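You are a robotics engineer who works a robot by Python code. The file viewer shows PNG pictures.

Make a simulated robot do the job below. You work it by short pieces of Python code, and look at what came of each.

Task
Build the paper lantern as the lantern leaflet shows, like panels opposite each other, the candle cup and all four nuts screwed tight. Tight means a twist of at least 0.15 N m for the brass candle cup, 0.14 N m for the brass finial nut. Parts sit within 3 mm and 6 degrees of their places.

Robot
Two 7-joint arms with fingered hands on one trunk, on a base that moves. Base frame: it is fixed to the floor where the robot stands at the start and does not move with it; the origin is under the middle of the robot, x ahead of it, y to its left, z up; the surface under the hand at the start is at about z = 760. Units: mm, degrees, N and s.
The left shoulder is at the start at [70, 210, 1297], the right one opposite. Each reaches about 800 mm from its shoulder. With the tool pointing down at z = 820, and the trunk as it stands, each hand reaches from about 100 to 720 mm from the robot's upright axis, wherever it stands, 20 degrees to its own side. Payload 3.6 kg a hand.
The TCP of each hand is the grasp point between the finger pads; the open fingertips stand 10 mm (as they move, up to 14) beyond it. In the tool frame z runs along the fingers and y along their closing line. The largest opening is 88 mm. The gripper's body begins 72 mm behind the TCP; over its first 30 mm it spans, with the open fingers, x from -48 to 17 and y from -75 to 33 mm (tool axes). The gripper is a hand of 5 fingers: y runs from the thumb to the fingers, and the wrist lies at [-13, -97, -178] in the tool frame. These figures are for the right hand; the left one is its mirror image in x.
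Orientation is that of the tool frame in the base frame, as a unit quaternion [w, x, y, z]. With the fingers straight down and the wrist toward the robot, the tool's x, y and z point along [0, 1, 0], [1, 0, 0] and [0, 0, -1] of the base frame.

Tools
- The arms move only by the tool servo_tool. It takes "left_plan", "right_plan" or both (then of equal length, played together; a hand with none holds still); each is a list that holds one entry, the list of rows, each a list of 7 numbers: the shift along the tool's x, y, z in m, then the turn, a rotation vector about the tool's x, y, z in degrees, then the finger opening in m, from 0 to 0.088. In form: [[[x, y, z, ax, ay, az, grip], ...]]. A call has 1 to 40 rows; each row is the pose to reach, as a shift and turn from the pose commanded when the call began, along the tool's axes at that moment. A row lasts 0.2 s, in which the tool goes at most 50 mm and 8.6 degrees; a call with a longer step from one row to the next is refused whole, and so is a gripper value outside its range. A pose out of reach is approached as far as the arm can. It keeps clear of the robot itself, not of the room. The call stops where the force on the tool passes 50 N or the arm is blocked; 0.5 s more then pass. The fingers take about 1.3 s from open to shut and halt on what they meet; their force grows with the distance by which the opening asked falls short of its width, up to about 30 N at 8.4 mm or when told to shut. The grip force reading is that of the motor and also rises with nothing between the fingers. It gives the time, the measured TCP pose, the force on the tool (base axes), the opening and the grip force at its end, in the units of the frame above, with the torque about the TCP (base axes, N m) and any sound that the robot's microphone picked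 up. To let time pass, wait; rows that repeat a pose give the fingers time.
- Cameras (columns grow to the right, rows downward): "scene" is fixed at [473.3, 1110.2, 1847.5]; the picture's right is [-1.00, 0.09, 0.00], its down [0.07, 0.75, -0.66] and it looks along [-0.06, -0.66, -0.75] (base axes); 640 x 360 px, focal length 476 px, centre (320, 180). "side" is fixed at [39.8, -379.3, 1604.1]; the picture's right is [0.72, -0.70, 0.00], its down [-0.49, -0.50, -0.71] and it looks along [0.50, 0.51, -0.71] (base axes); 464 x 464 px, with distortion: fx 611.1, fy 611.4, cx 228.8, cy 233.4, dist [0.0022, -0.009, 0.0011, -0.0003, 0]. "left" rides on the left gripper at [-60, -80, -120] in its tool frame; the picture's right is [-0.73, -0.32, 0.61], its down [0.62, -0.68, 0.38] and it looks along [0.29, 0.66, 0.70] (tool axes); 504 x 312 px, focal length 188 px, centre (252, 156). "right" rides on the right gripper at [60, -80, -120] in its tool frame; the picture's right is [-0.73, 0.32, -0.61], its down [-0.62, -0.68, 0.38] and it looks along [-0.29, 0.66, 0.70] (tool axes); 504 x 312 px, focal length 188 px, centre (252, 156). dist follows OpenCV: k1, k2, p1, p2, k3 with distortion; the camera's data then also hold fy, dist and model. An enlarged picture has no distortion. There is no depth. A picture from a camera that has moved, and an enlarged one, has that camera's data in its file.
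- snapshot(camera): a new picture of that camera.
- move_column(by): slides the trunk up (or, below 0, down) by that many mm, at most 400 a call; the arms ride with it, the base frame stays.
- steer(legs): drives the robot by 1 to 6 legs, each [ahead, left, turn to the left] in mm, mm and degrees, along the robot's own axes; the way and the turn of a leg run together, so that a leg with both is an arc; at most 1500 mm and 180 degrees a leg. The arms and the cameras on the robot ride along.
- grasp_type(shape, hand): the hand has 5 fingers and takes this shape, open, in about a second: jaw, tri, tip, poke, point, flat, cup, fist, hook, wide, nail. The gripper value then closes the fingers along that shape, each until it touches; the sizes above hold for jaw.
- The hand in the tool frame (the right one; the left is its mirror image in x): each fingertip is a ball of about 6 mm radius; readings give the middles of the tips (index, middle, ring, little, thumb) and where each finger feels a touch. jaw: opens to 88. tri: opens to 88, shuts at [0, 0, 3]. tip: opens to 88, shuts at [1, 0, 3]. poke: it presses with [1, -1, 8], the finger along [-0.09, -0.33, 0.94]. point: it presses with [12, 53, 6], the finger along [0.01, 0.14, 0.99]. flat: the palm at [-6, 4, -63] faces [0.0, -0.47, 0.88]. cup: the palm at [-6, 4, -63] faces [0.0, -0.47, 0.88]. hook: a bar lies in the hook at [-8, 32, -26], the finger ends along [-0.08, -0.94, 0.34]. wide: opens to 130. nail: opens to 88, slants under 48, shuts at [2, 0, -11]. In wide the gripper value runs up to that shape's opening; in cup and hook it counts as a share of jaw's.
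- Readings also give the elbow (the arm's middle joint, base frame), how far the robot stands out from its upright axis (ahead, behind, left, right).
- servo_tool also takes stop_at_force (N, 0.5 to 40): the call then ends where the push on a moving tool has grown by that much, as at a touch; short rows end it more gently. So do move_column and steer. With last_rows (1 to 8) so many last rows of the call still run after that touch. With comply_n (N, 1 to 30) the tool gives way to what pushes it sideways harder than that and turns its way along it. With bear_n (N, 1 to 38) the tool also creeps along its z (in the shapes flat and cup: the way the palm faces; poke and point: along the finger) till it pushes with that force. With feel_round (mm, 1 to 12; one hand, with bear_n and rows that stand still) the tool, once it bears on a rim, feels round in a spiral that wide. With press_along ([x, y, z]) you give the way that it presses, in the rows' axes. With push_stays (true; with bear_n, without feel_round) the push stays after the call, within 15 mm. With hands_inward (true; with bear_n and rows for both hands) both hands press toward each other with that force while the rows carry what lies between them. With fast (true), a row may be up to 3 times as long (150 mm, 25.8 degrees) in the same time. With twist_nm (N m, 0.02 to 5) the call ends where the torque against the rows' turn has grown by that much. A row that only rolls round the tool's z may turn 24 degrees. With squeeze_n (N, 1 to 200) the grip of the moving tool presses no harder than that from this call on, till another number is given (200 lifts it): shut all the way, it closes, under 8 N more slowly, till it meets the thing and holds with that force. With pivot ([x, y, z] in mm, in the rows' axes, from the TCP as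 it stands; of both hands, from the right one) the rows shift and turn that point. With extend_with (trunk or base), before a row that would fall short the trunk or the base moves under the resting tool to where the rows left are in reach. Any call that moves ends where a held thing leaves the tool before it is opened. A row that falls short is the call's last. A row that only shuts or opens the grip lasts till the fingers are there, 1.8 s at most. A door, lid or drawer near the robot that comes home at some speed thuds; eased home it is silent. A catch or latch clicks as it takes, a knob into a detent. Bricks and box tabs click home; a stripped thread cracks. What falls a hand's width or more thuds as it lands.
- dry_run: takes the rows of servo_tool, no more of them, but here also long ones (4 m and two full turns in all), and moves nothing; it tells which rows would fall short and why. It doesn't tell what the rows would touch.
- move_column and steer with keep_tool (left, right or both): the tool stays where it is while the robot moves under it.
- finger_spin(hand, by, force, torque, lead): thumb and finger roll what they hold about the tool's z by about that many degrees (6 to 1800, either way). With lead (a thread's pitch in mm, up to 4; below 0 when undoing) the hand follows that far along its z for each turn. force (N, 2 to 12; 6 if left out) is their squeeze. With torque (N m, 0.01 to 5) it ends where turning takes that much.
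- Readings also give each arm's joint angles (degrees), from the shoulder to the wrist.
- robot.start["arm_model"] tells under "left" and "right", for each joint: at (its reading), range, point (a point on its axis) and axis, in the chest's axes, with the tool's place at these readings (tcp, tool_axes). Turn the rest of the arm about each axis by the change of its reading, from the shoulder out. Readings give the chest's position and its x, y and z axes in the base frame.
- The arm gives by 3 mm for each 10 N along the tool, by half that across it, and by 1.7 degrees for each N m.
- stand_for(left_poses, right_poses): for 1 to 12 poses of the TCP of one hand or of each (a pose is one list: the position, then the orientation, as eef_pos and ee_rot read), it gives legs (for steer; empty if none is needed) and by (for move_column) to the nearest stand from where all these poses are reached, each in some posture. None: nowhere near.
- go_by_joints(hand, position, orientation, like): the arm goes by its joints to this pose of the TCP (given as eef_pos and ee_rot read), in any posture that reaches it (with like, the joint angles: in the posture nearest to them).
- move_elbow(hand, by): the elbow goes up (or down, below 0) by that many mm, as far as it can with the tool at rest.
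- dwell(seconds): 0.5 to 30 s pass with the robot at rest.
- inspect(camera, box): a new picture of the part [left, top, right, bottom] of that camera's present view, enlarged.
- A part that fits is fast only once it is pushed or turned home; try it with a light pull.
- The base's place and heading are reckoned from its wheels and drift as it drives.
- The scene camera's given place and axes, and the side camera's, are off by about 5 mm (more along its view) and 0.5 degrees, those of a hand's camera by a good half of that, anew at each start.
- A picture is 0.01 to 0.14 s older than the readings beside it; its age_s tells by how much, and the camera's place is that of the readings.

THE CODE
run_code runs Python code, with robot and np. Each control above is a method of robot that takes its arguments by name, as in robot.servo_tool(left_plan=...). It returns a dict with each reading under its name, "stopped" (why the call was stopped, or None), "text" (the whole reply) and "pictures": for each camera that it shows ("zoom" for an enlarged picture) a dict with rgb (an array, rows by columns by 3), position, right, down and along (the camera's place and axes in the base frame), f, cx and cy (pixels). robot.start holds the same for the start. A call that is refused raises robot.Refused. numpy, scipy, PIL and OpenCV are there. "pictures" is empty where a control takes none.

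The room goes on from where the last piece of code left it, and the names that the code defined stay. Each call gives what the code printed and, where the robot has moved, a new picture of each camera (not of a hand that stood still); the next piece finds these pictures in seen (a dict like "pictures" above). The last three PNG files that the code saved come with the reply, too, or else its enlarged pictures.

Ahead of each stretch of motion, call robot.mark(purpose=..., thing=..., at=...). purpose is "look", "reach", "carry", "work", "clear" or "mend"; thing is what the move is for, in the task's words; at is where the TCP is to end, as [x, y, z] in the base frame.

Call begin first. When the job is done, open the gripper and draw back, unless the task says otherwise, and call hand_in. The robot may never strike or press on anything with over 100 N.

Request:
begin()

```text
The code runs in /workdir/runs/start0.
time_s: 0.0
left_eef_pos: [373.4, 269.5, 1013.0]
left_ee_rot: [0.0, 0.707, 0.707, -0.002]
left_wrist_force: [-0.2, -1.0, 0.7]
left_moment: [-0.01, 0.0, -0.02]
left_width: 87.7
left_gripper_force: 0.1
left_shape: jaw
left_fingertips: [[-4.6, 49.3, 2.2], [9.2, 49.9, 3.0], [22.4, 49.7, 0.3], [36.8, 48.3, -16.2], [-0.4, -49.2, 0.7]]
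left_joint angles: [-11.0, 71.4, -9.6, 144.1, 31.9, -71.3, 57.5]
left_elbow: [78.9, 499.7, 1190.7]
right_eef_pos: [558.5, -152.6, 1063.4]
right_ee_rot: [0.0, 0.708, 0.706, 0.0]
right_wrist_force: [0.1, -0.4, -0.1]
right_moment: [0.0, -0.01, 0.01]
right_width: 87.6
right_gripper_force: 0.0
right_shape: jaw
right_fingertips: [[5.4, 49.3, 2.2], [-9.4, 50.8, 3.2], [-22.5, 50.3, -0.3], [-35.7, 48.1, -16.1], [0.0, -49.9, 1.0]]
right_joint angles: [75.4, 45.7, -81.8, 108.7, 46.1, -74.6, 66.6]
right_elbow: [299.3, -408.5, 1244.1]
trunk travel left (down, up): [-832.0, 108.0]
robot x, y, heading: [-3.4, 1.5, -0.3]
stands out: [623.0, 267.0, 575.0, 476.0]
chest position: [2.4, 0.3, 1296.5]
chest axes: [[1.0, 0.0, -0.0022], [0.0, 1.0, -0.0005], [0.0022, 0.0005, 1.0]]
at 0 s; pictures: scene, right, left, side
```

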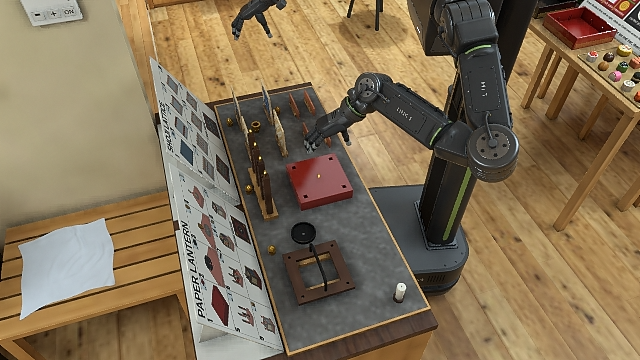

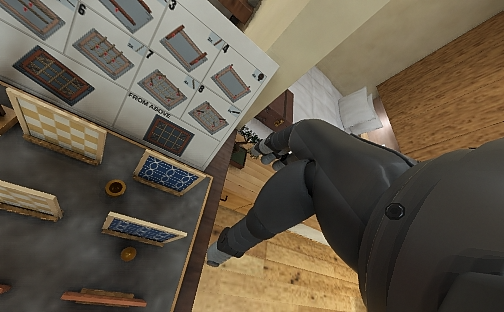

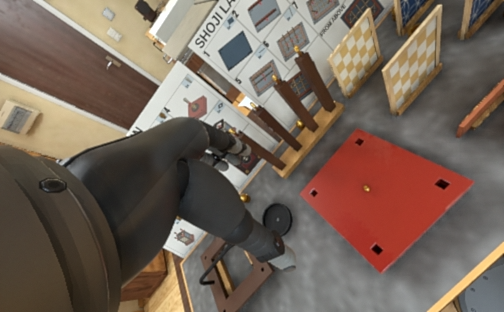

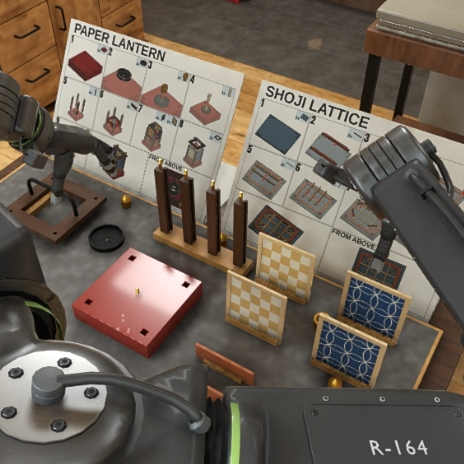

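```python
from PIL import Image
import cv2, json
print(robot.start.keys())
print(robot.start['arm_model'])
def save(p,name):
    Image.fromarray(p['rgb']).save(name)
r=robot.inspect(camera='side',box=[50,10,250,210]); p=r['pictures']['zoom']; print(p['rgb'].shape, {k:v for k,v in p.items() if k!='rgb'}); save(p,'a.png')
r=robot.inspect(camera='scene',box=[160,160,300,360]); p=r['pictures']['zoom']; print(p['rgb'].shape); save(p,'b.png')
r=robot.inspect(camera='scene',box=[200,70,440,360]); p=r['pictures']['zoom']; print(p['rgb'].shape); save(p,'c.png')
```

```text
dict_keys(['stopped', 'text', 'time_s', 'left_eef_pos', 'left_ee_rot', 'left_wrist_force', 'left_moment', 'left_width', 'left_gripper_force', 'left_shape', 'left_fingertips', 'left_joint angles', 'left_elbow', 'right_eef_pos', 'right_ee_rot', 'right_wrist_force', 'right_moment', 'right_width', 'right_gripper_force', 'right_shape', 'right_fingertips', 'right_joint angles', 'right_elbow', 'trunk travel left (down, up)', 'robot x, y, heading', 'stands out', 'chest position', 'chest axes', 'pictures', 'arm_model'])
{'left': {'at': [-11.01, 71.43, -9.61, 144.06, 31.93, -71.3, 57.45], 'range': [[-66.0, 170.0], [-23.0, 147.0], [-147.0, 147.0], [2.0, 144.0], [-164.0, 164.0], [-81.0, 81.0], [-172.0, 172.0]], 'point': [[67.2, 141.7, 0.4], [67.2, 209.7, 0.4], [61.7, 296.9, -28.3], [76.1, 499.0, -105.3], [153.0, 439.5, -113.9], [271.7, 281.3, -103.5], [305.0, 281.3, -147.3]], 'axis': [[0.0, -1.0, -0.0005], [0.982, 0.0001, -0.1889], [0.0601, -0.9481, 0.3123], [-0.3404, -0.3136, -0.8865], [-0.5995, 0.7987, -0.0523], [-0.672, -0.5378, -0.5092], [-0.604, 0.0001, 0.797]], 'slides': [False, False, False, False, False, False, False], 'tcp': [369.1, 268.7, -281.1], 'tool_axes': [[0.0003, 1.0, 0.0001], [1.0, -0.0003, 0.0027], [0.0027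, 0.0001, -1.0]]}, 'right': {'at': [75.38, 45.71, -81.76, 108.68, 46.07, -74.57, 66.57], 'range': [[-66.0, 170.0], [-23.0, 147.0], [-147.0, 147.0], [2.0, 144.0], [-164.0, 164.0], [-81.0, 81.0], [-172.0, 172.0]], 'point': [[67.2, -143.0, 0.2], [67.2, -210.9, 0.2], [129.4, -276.8, -15.9], [295.6, -410.4, -54.6], [364.5, -341.3, -58.0], [457.0, -166.3, -54.0], [490.3, -166.3, -97.9]], 'axis': [[0.0, -1.0, -0.0005], [-0.2503, 0.0005, -0.9682], [0.676, -0.7158, -0.1751], [0.1483, -0.1005, 0.9838], [0.4673, 0.8839, 0.0199], [0.7306, -0.3987, 0.5543], [0.6042, -0.0005, -0.7968]], 'slides': [False, False, False, False, False, False, False], 'tcp': [554.5, -153.7, -231.6], 'tool_axes': [[0.0012, 1.0, 0.0002], [1.0, -0.0012, 0.003], [0.003, 0.0002, -1.0]]}}
(464, 464, 3) {'position': array([  39.8, -379.3, 1604.1]), 'right': array([ 0.7158, -0.6983,  0.    ]), 'down': array([-0.4923, -0.5047, -0.7091]), 'along': array([ 0.4952,  0.5076, -0.7051]), 'f': 1416.6, 'cx': 414.6, 'cy': 518.1, 'age_s': 0.089}
(360, 640, 3)
(360, 640, 3)
at 0 s; pictures: a.png, b.png, c.png
```

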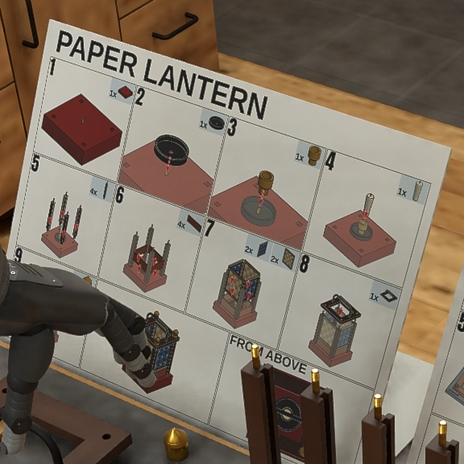

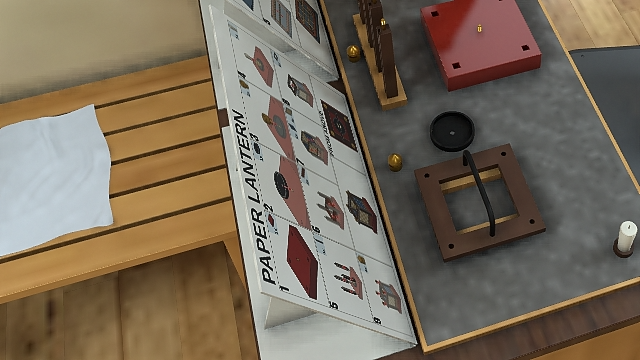

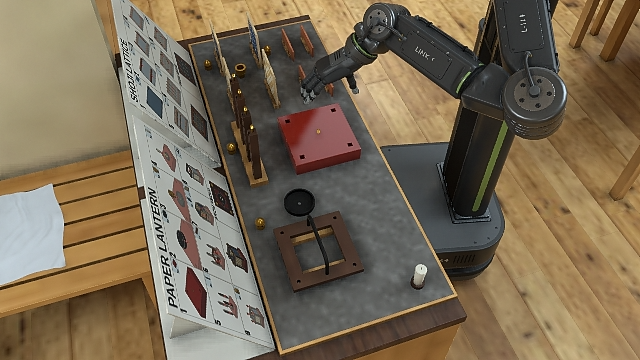

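```python
def zoom(cam,box,name=None,scale=1):
    r=robot.inspect(camera=cam,box=box); p=r['pictures']['zoom']
    if name:
        im=Image.fromarray(p['rgb'])
        if scale!=1: im=im.resize((int(im.width*scale),int(im.height*scale)),Image.LANCZOS)
        im.save(name)
    return p
zoom('side',[60,25,150,115],'a.png',2)
zoom('side',[135,50,235,150],'b.png',2)
zoom('side',[55,75,145,165],'c.png',2)
```

```text
at 0 s; pictures: a.png, b.png, c.png
```

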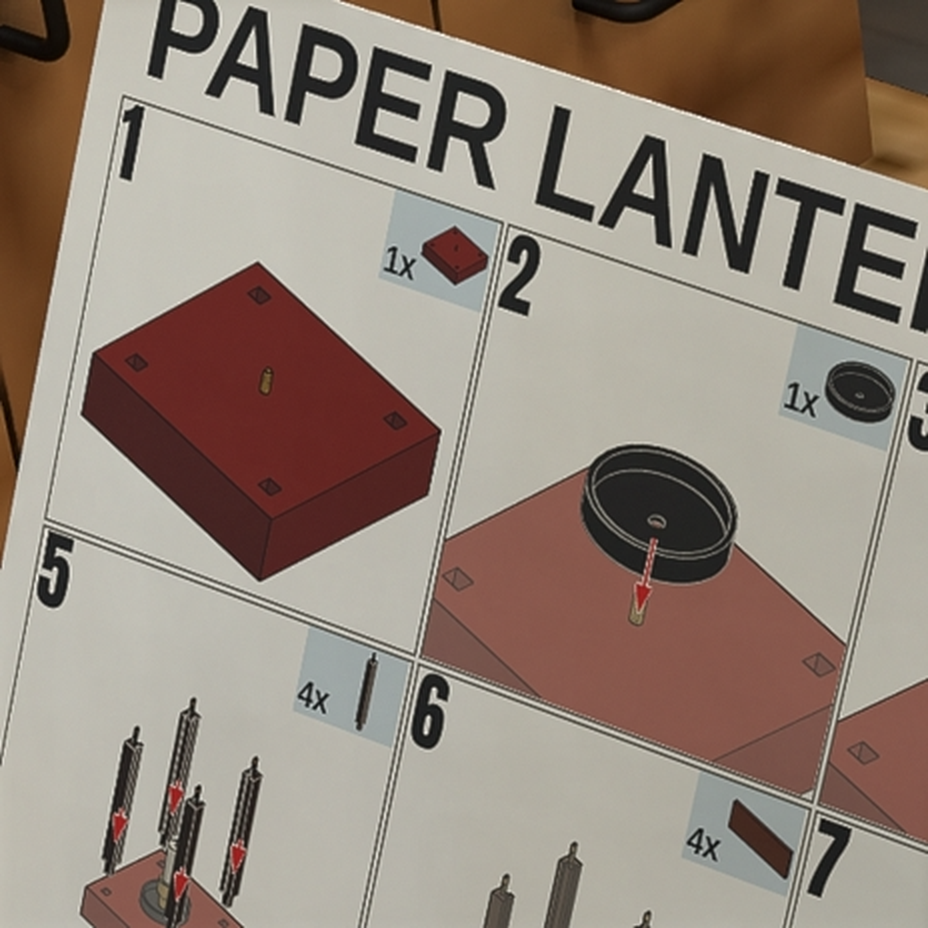

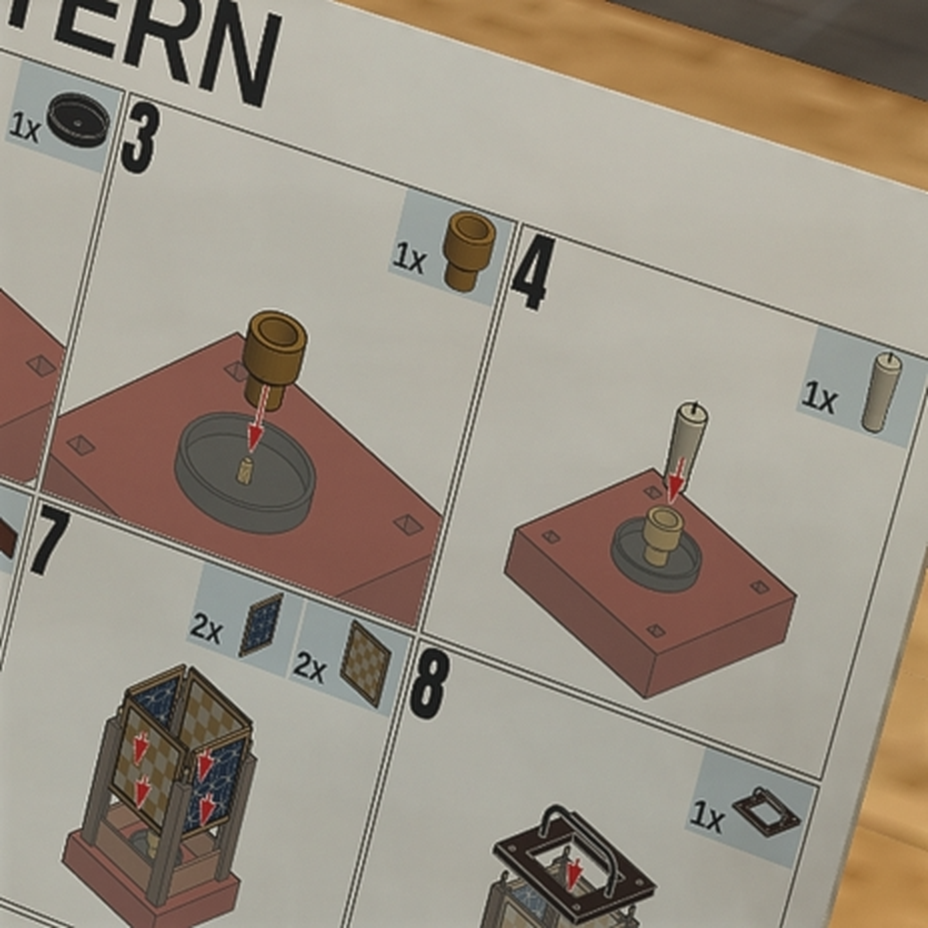

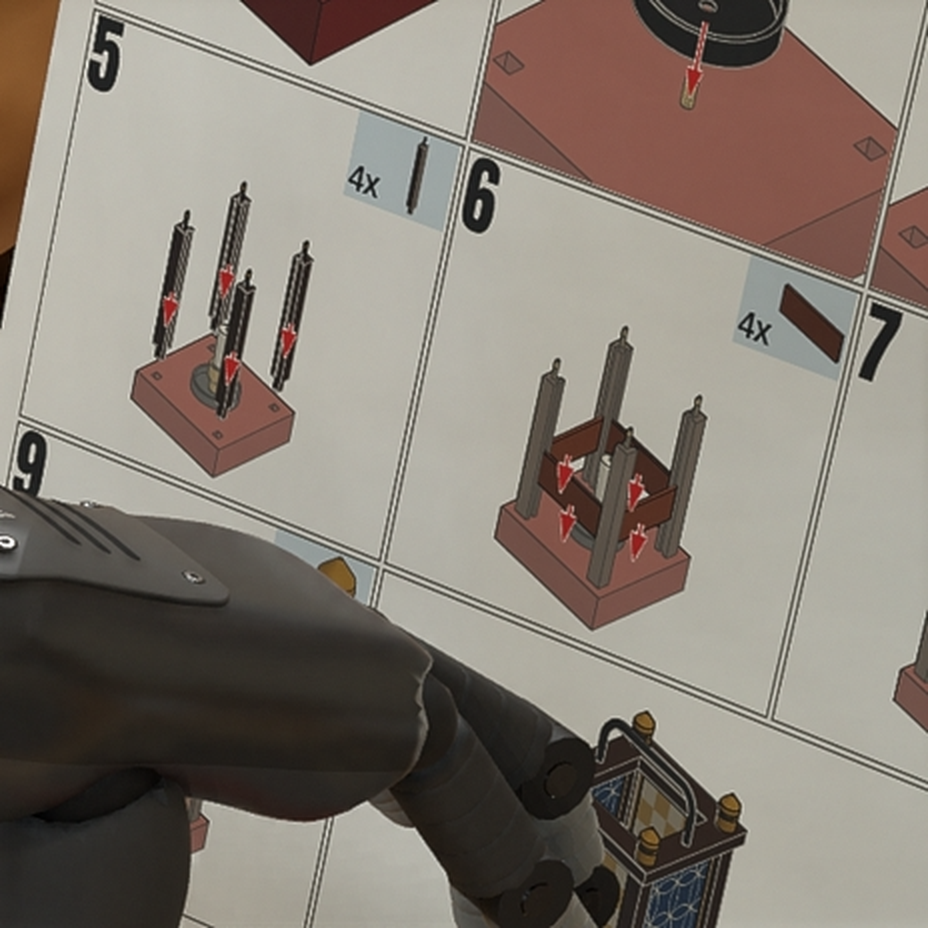

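```python
zoom('side',[130,100,215,185],'a.png',2)
zoom('side',[90,135,200,245],'b.png',2)
zoom('scene',[190,265,290,345],'c.png',2)
```

```text
at 0 s; pictures: a.png, b.png, c.png
```

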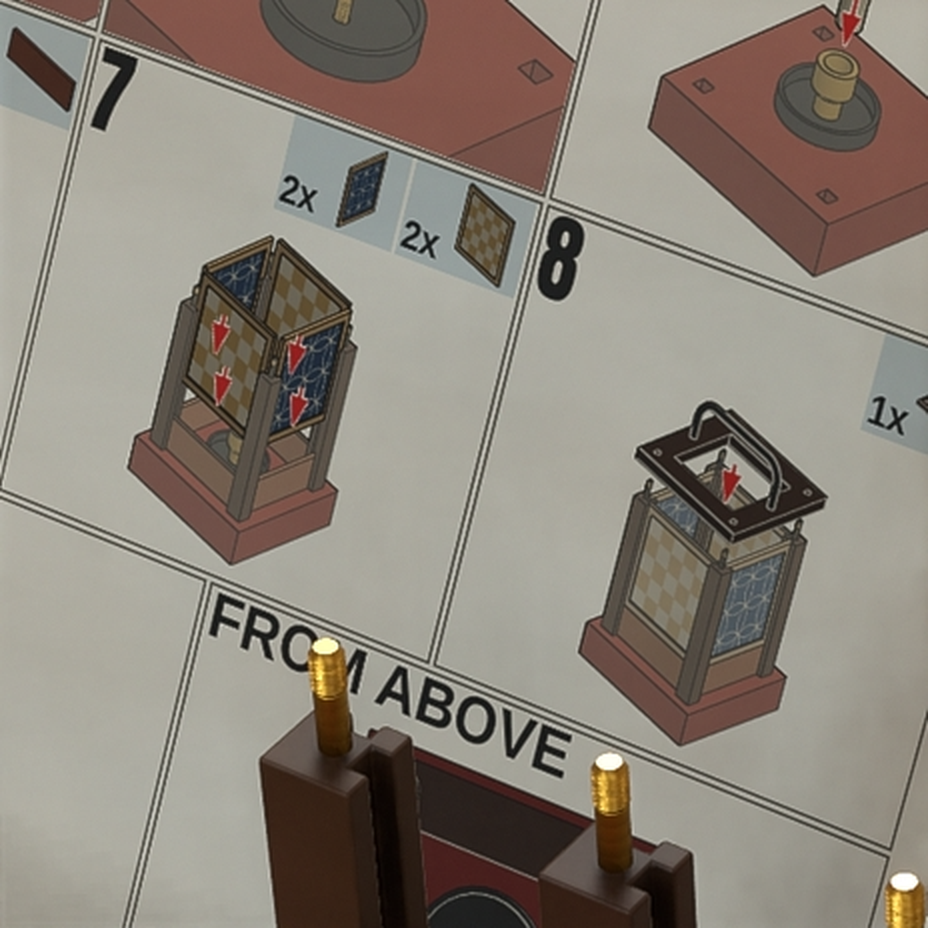

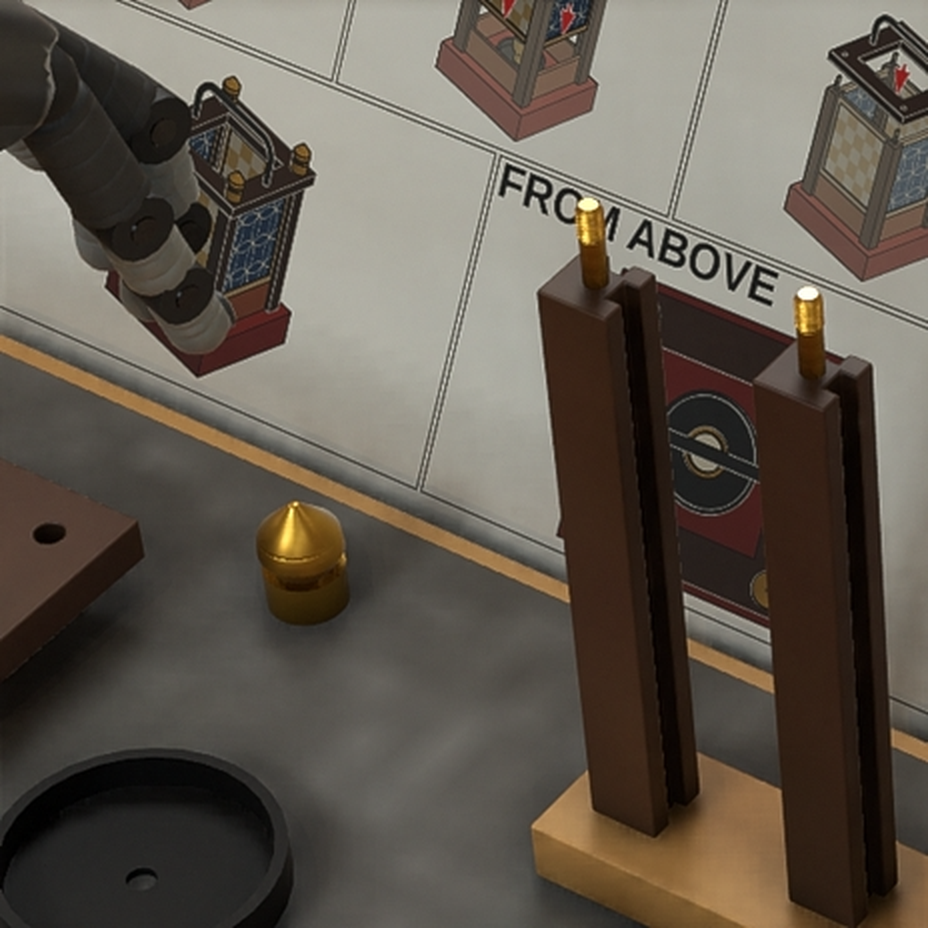

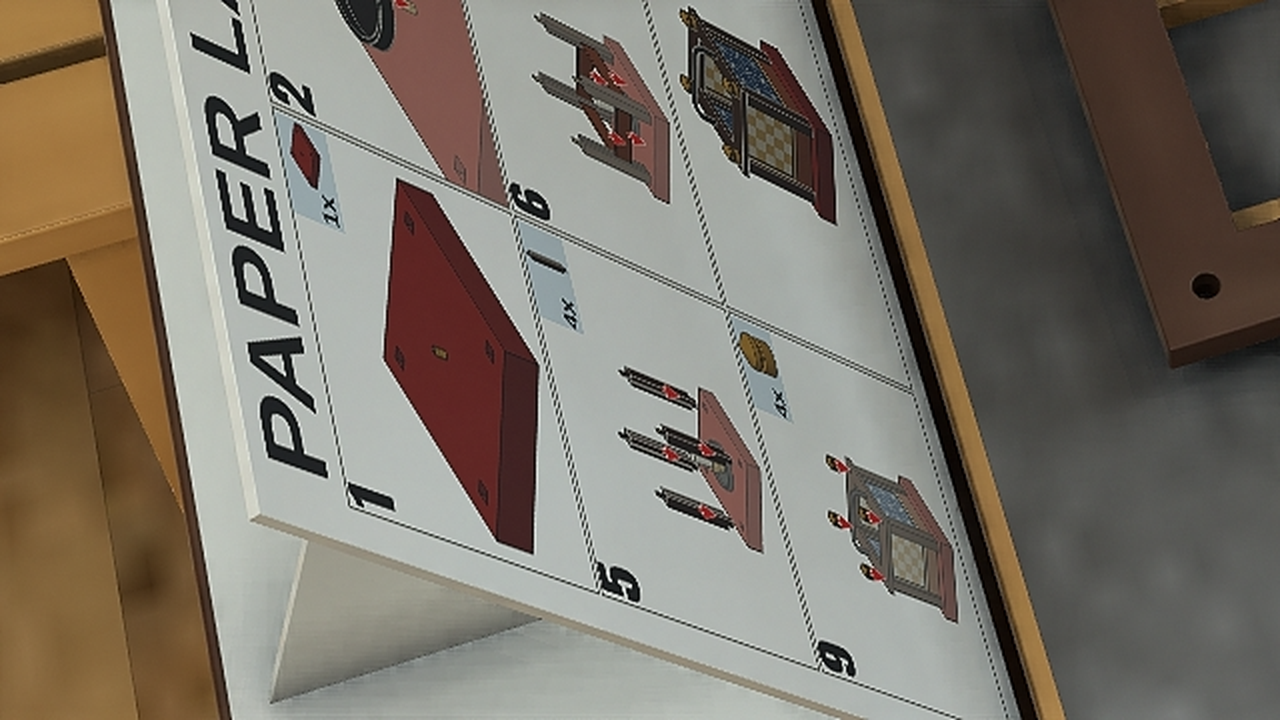

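```python
zoom('side',[140,150,270,280],'a.png',2)
zoom('side',[60,220,220,380],'b.png',2)
zoom('side',[210,220,420,430],'c.png',2)
```

```text
at 0 s; pictures: a.png, b.png, c.png
```

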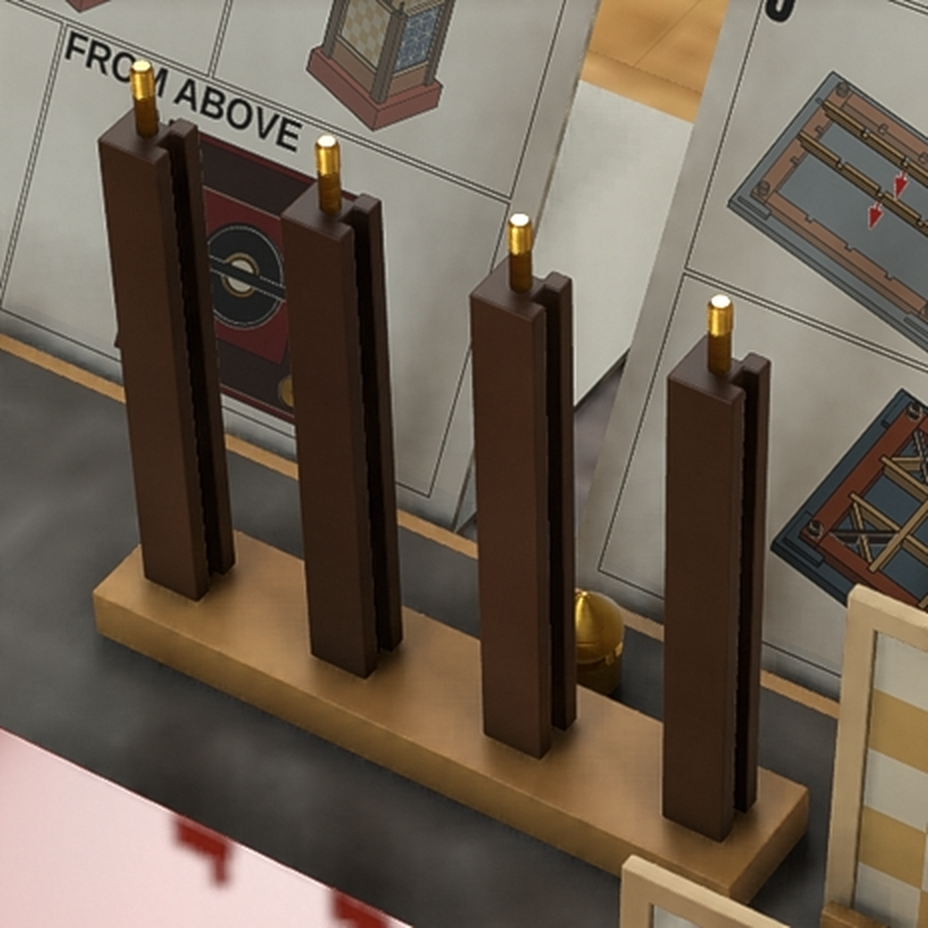

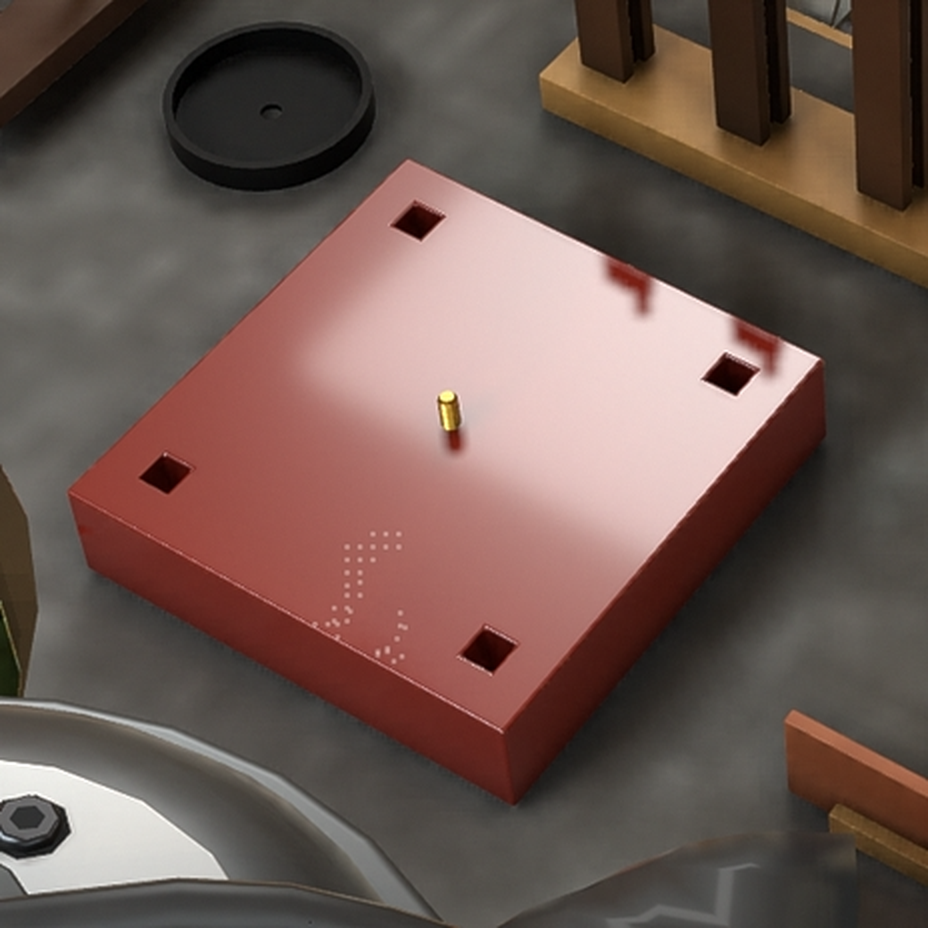

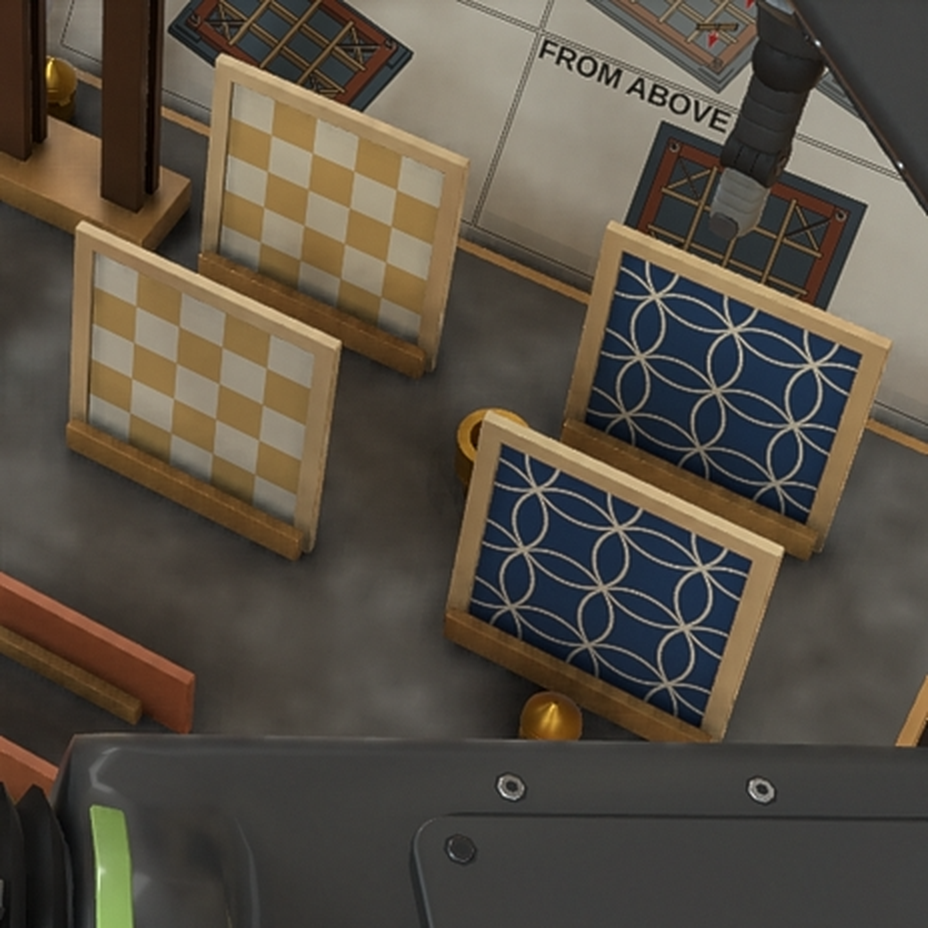

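```python
zoom('scene',[210,80,340,160],'a.png',2)
zoom('scene',[230,140,370,225],'b.png',2)
zoom('scene',[260,215,420,310],'c.png',2)
```

```text
at 0 s; pictures: a.png, b.png, c.png
```

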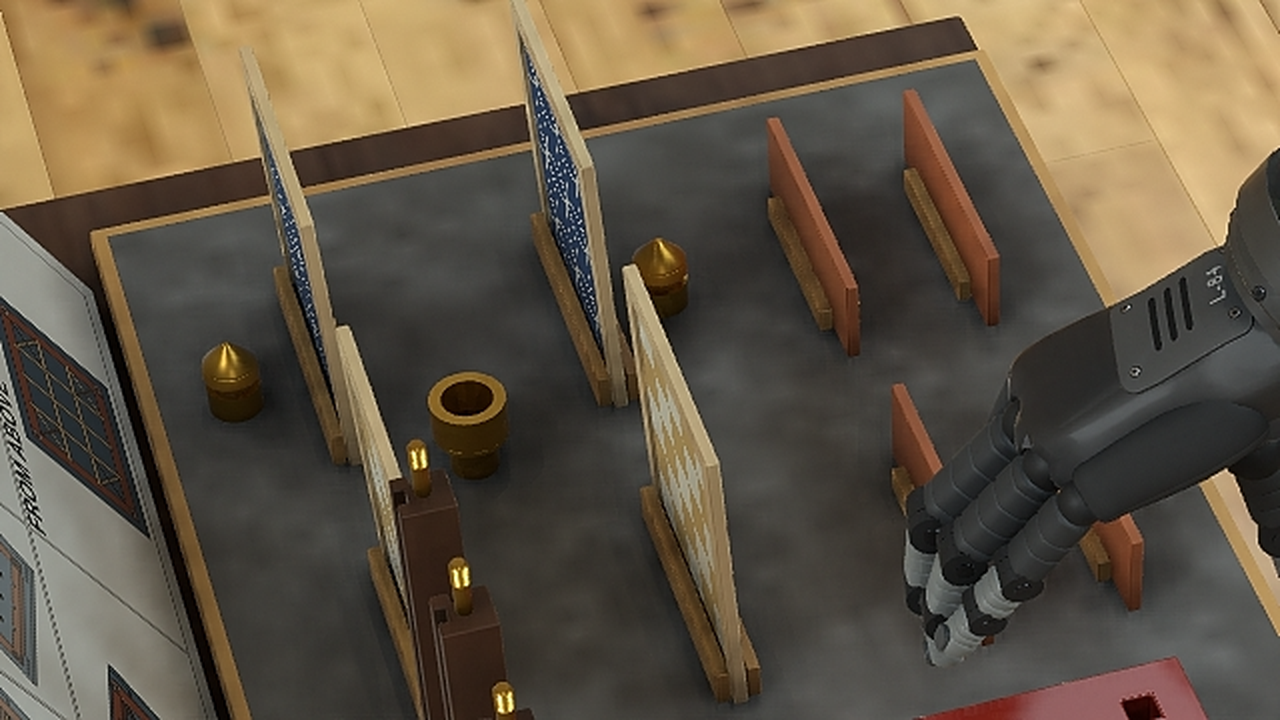

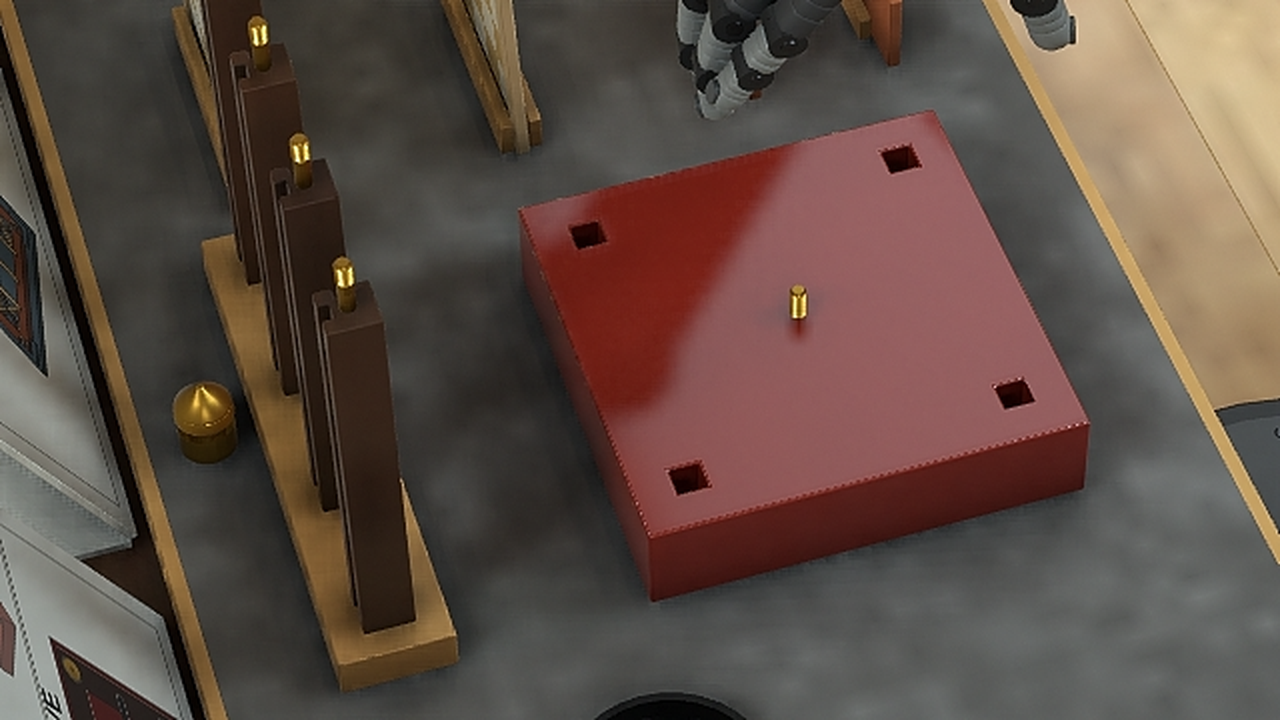

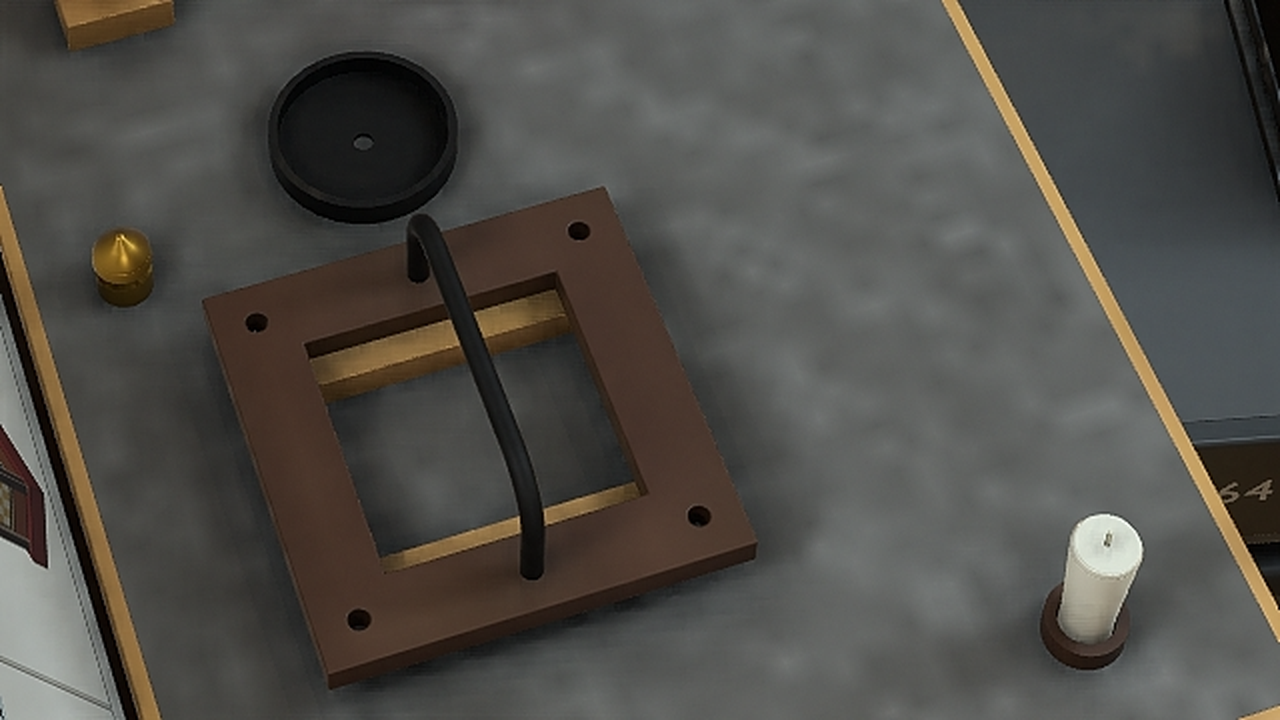

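```python
from scipy.spatial.transform import Rotation as Rot
from scipy.optimize import least_squares
np.set_printoptions(precision=2,suppress=True,linewidth=160)
Z={}
def zm(key,cam,box,name=None,scale=2):
    r=robot.inspect(camera=cam,box=[float(b) for b in box]); p=dict(r['pictures']['zoom']); p['cam']=cam; p['scale']=scale
    Z[key]=p
    if name:
        im=Image.fromarray(p['rgb']); im=im.resize((int(im.width*scale),int(im.height*scale)),Image.BICUBIC); im.save(name)
    return p
def camR(p):
    return np.array([p['right'],p['down'],p['along']],float)
def ncoord(key,u,v):
    p=Z[key]; s=p['scale']
    # displayed pixel (continuous, corner-origin) -> normalised
    return np.array([(u/s-p['cx'])/p['f'],(v/s-p['cy'])/p['f'],1.0])
def ray0(key,u,v):
    p=Z[key]; d=camR(p).T@ncoord(key,u,v); return np.array(p['position'],float),d/np.linalg.norm(d)
def tri(rays):
    A=np.zeros((3,3));b=np.zeros(3)
    for o,d in rays:
        M=np.eye(3)-np.outer(d,d);A+=M;b+=M@o
    x=np.linalg.solve(A,b)
    return x,[round(float(np.linalg.norm(np.cross(x-o,d))),2) for o,d in rays]
for k in ['scene','side','left','right']:
    print(k,{a:b for a,b in robot.start['pictures'][k].items() if a!='rgb'})
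p=zm('s_base','side',[68,235,208,375],'a.png');print({a:b for a,b in p.items() if a!='rgb'})
p=zm('c_base','scene',[268,150,374,210],'b.png');print({a:b for a,b in p.items() if a!='rgb'})
```

```text
scene {'position': array([ 473.3, 1110.2, 1847.5]), 'right': array([-1.  ,  0.09,  0.  ]), 'down': array([ 0.07,  0.75, -0.66]), 'along': array([-0.06, -0.66, -0.75]), 'f': 475.8, 'cx': 320.0, 'cy': 180.0, 'age_s': 0.078}
side {'position': array([  39.8, -379.3, 1604.1]), 'right': array([ 0.72, -0.7 ,  0.  ]), 'down': array([-0.49, -0.5 , -0.71]), 'along': array([ 0.5 ,  0.51, -0.71]), 'f': 611.1, 'cx': 228.8, 'cy': 233.4, 'fy': 611.4, 'dist': array([ 0.  , -0.01,  0.  , -0.  ,  0.  ]), 'model': 'radial', 'age_s': 0.089}
left {'position': array([ 294.1,  211.2, 1133.4]), 'right': array([-0.32, -0.73, -0.61]), 'down': array([-0.68,  0.62, -0.38]), 'along': array([ 0.66,  0.29, -0.7 ]), 'f': 187.8, 'cx': 252.0, 'cy': 156.0, 'age_s': 0.092}
right {'position': array([ 479.8,  -92.1, 1181.8]), 'right': array([ 0.32, -0.73,  0.61]), 'down': array([-0.68, -0.62, -0.38]), 'along': array([ 0.66, -0.29, -0.7 ]), 'f': 187.8, 'cx': 252.0, 'cy': 156.0, 'age_s': 0.077}
{'position': array([  39.8, -379.3, 1604.1]), 'right': array([ 0.72, -0.7 ,  0.  ]), 'down': array([-0.49, -0.5 , -0.71]), 'along': array([ 0.5 ,  0.51, -0.71]), 'f': 2025.3, 'cx': 532.6, 'cy': -5.0, 'age_s': 0.089, 'cam': 'side', 'scale': 2}
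{'position': array([ 473.3, 1110.2, 1847.5]), 'right': array([-1.  ,  0.09,  0.  ]), 'down': array([ 0.07,  0.75, -0.66]), 'along': array([-0.06, -0.66, -0.75]), 'f': 2854.7, 'cx': 314.0, 'cy': 180.0, 'age_s': 0.078, 'cam': 'scene', 'scale': 2}
at 0 s; pictures: a.png, b.png
```

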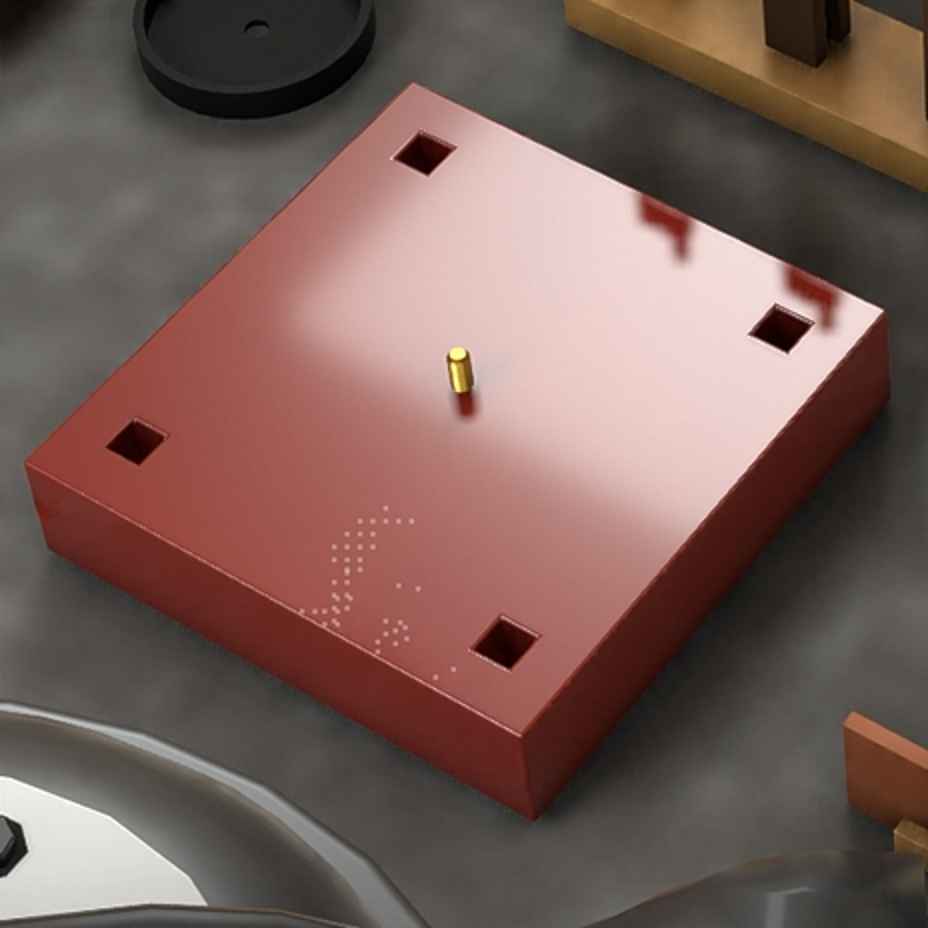

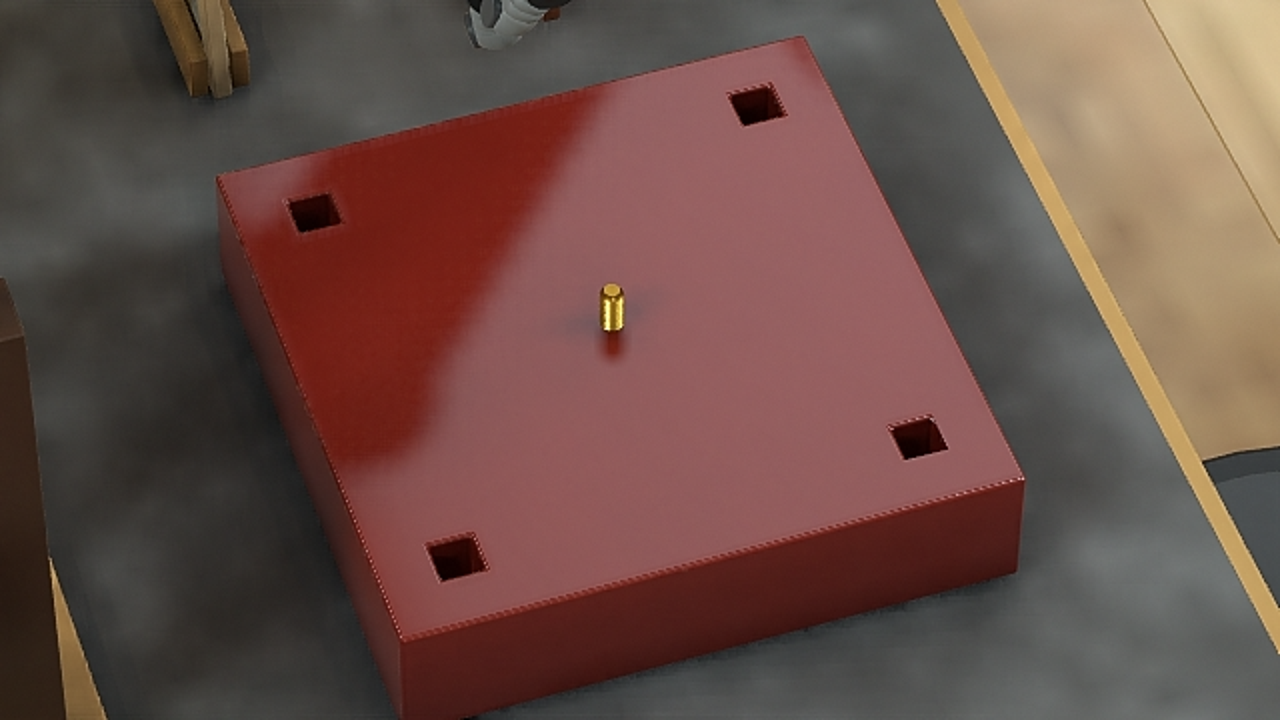

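```python
OBS={}
def ob(name,key,u,v): OBS.setdefault(name,[]).append((key,u,v))
def T0(name): return tri([ray0(*o) for o in OBS[name]])
for n,a,b in [('bFL',(415,83),(402,640)),('bFR',(886,311),(217,176)),('bNR',(524,736),(805,36)),('bNL',(25,464),(1025,477)),
              ('hFL',(425,153.5),(457,557)),('hFR',(782.5,328.5),(314.5,213)),('hNR',(506.5,642.5),(757.5,104.5)),('hNL',(138,441.5),(918,437.5)),
              ('stud',(458.5,354),(612,290)),('bNLb',(49,548),(1017,571))]:
    ob(n,'s_base',*a);ob(n,'c_base',*b);print(n,T0(n))
zm('s_top','side',[0,150,135,285],'a.png')
zm('c_top','scene',[255,215,415,305],'b.png')
zm('c_post','scene',[200,135,360,225],'c.png')
```

```text
bFL (array([448.6 , 284.39, 816.05]), [5.47, 5.47])
bFR (array([484.99, 135.24, 817.33]), [6.03, 6.03])
bNR (array([335.45,  97.98, 817.34]), [4.83, 4.83])
bNL (array([298.64, 247.23, 816.25]), [5.24, 5.24])
hFL (array([434.22, 261.29, 816.76]), [5.55, 5.55])
hFR (array([461.83, 149.37, 817.19]), [5.68, 5.68])
hNR (array([349.56, 121.43, 817.58]), [5.26, 5.26])
hNL (array([322.56, 233.33, 816.76]), [5.2, 5.2])
stud (array([391.94, 191.36, 828.98]), [5.45, 5.45])
bNLb (array([298.8 , 247.69, 781.79]), [5.28, 5.28])
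at 0 s; pictures: a.png, b.png, c.png
```

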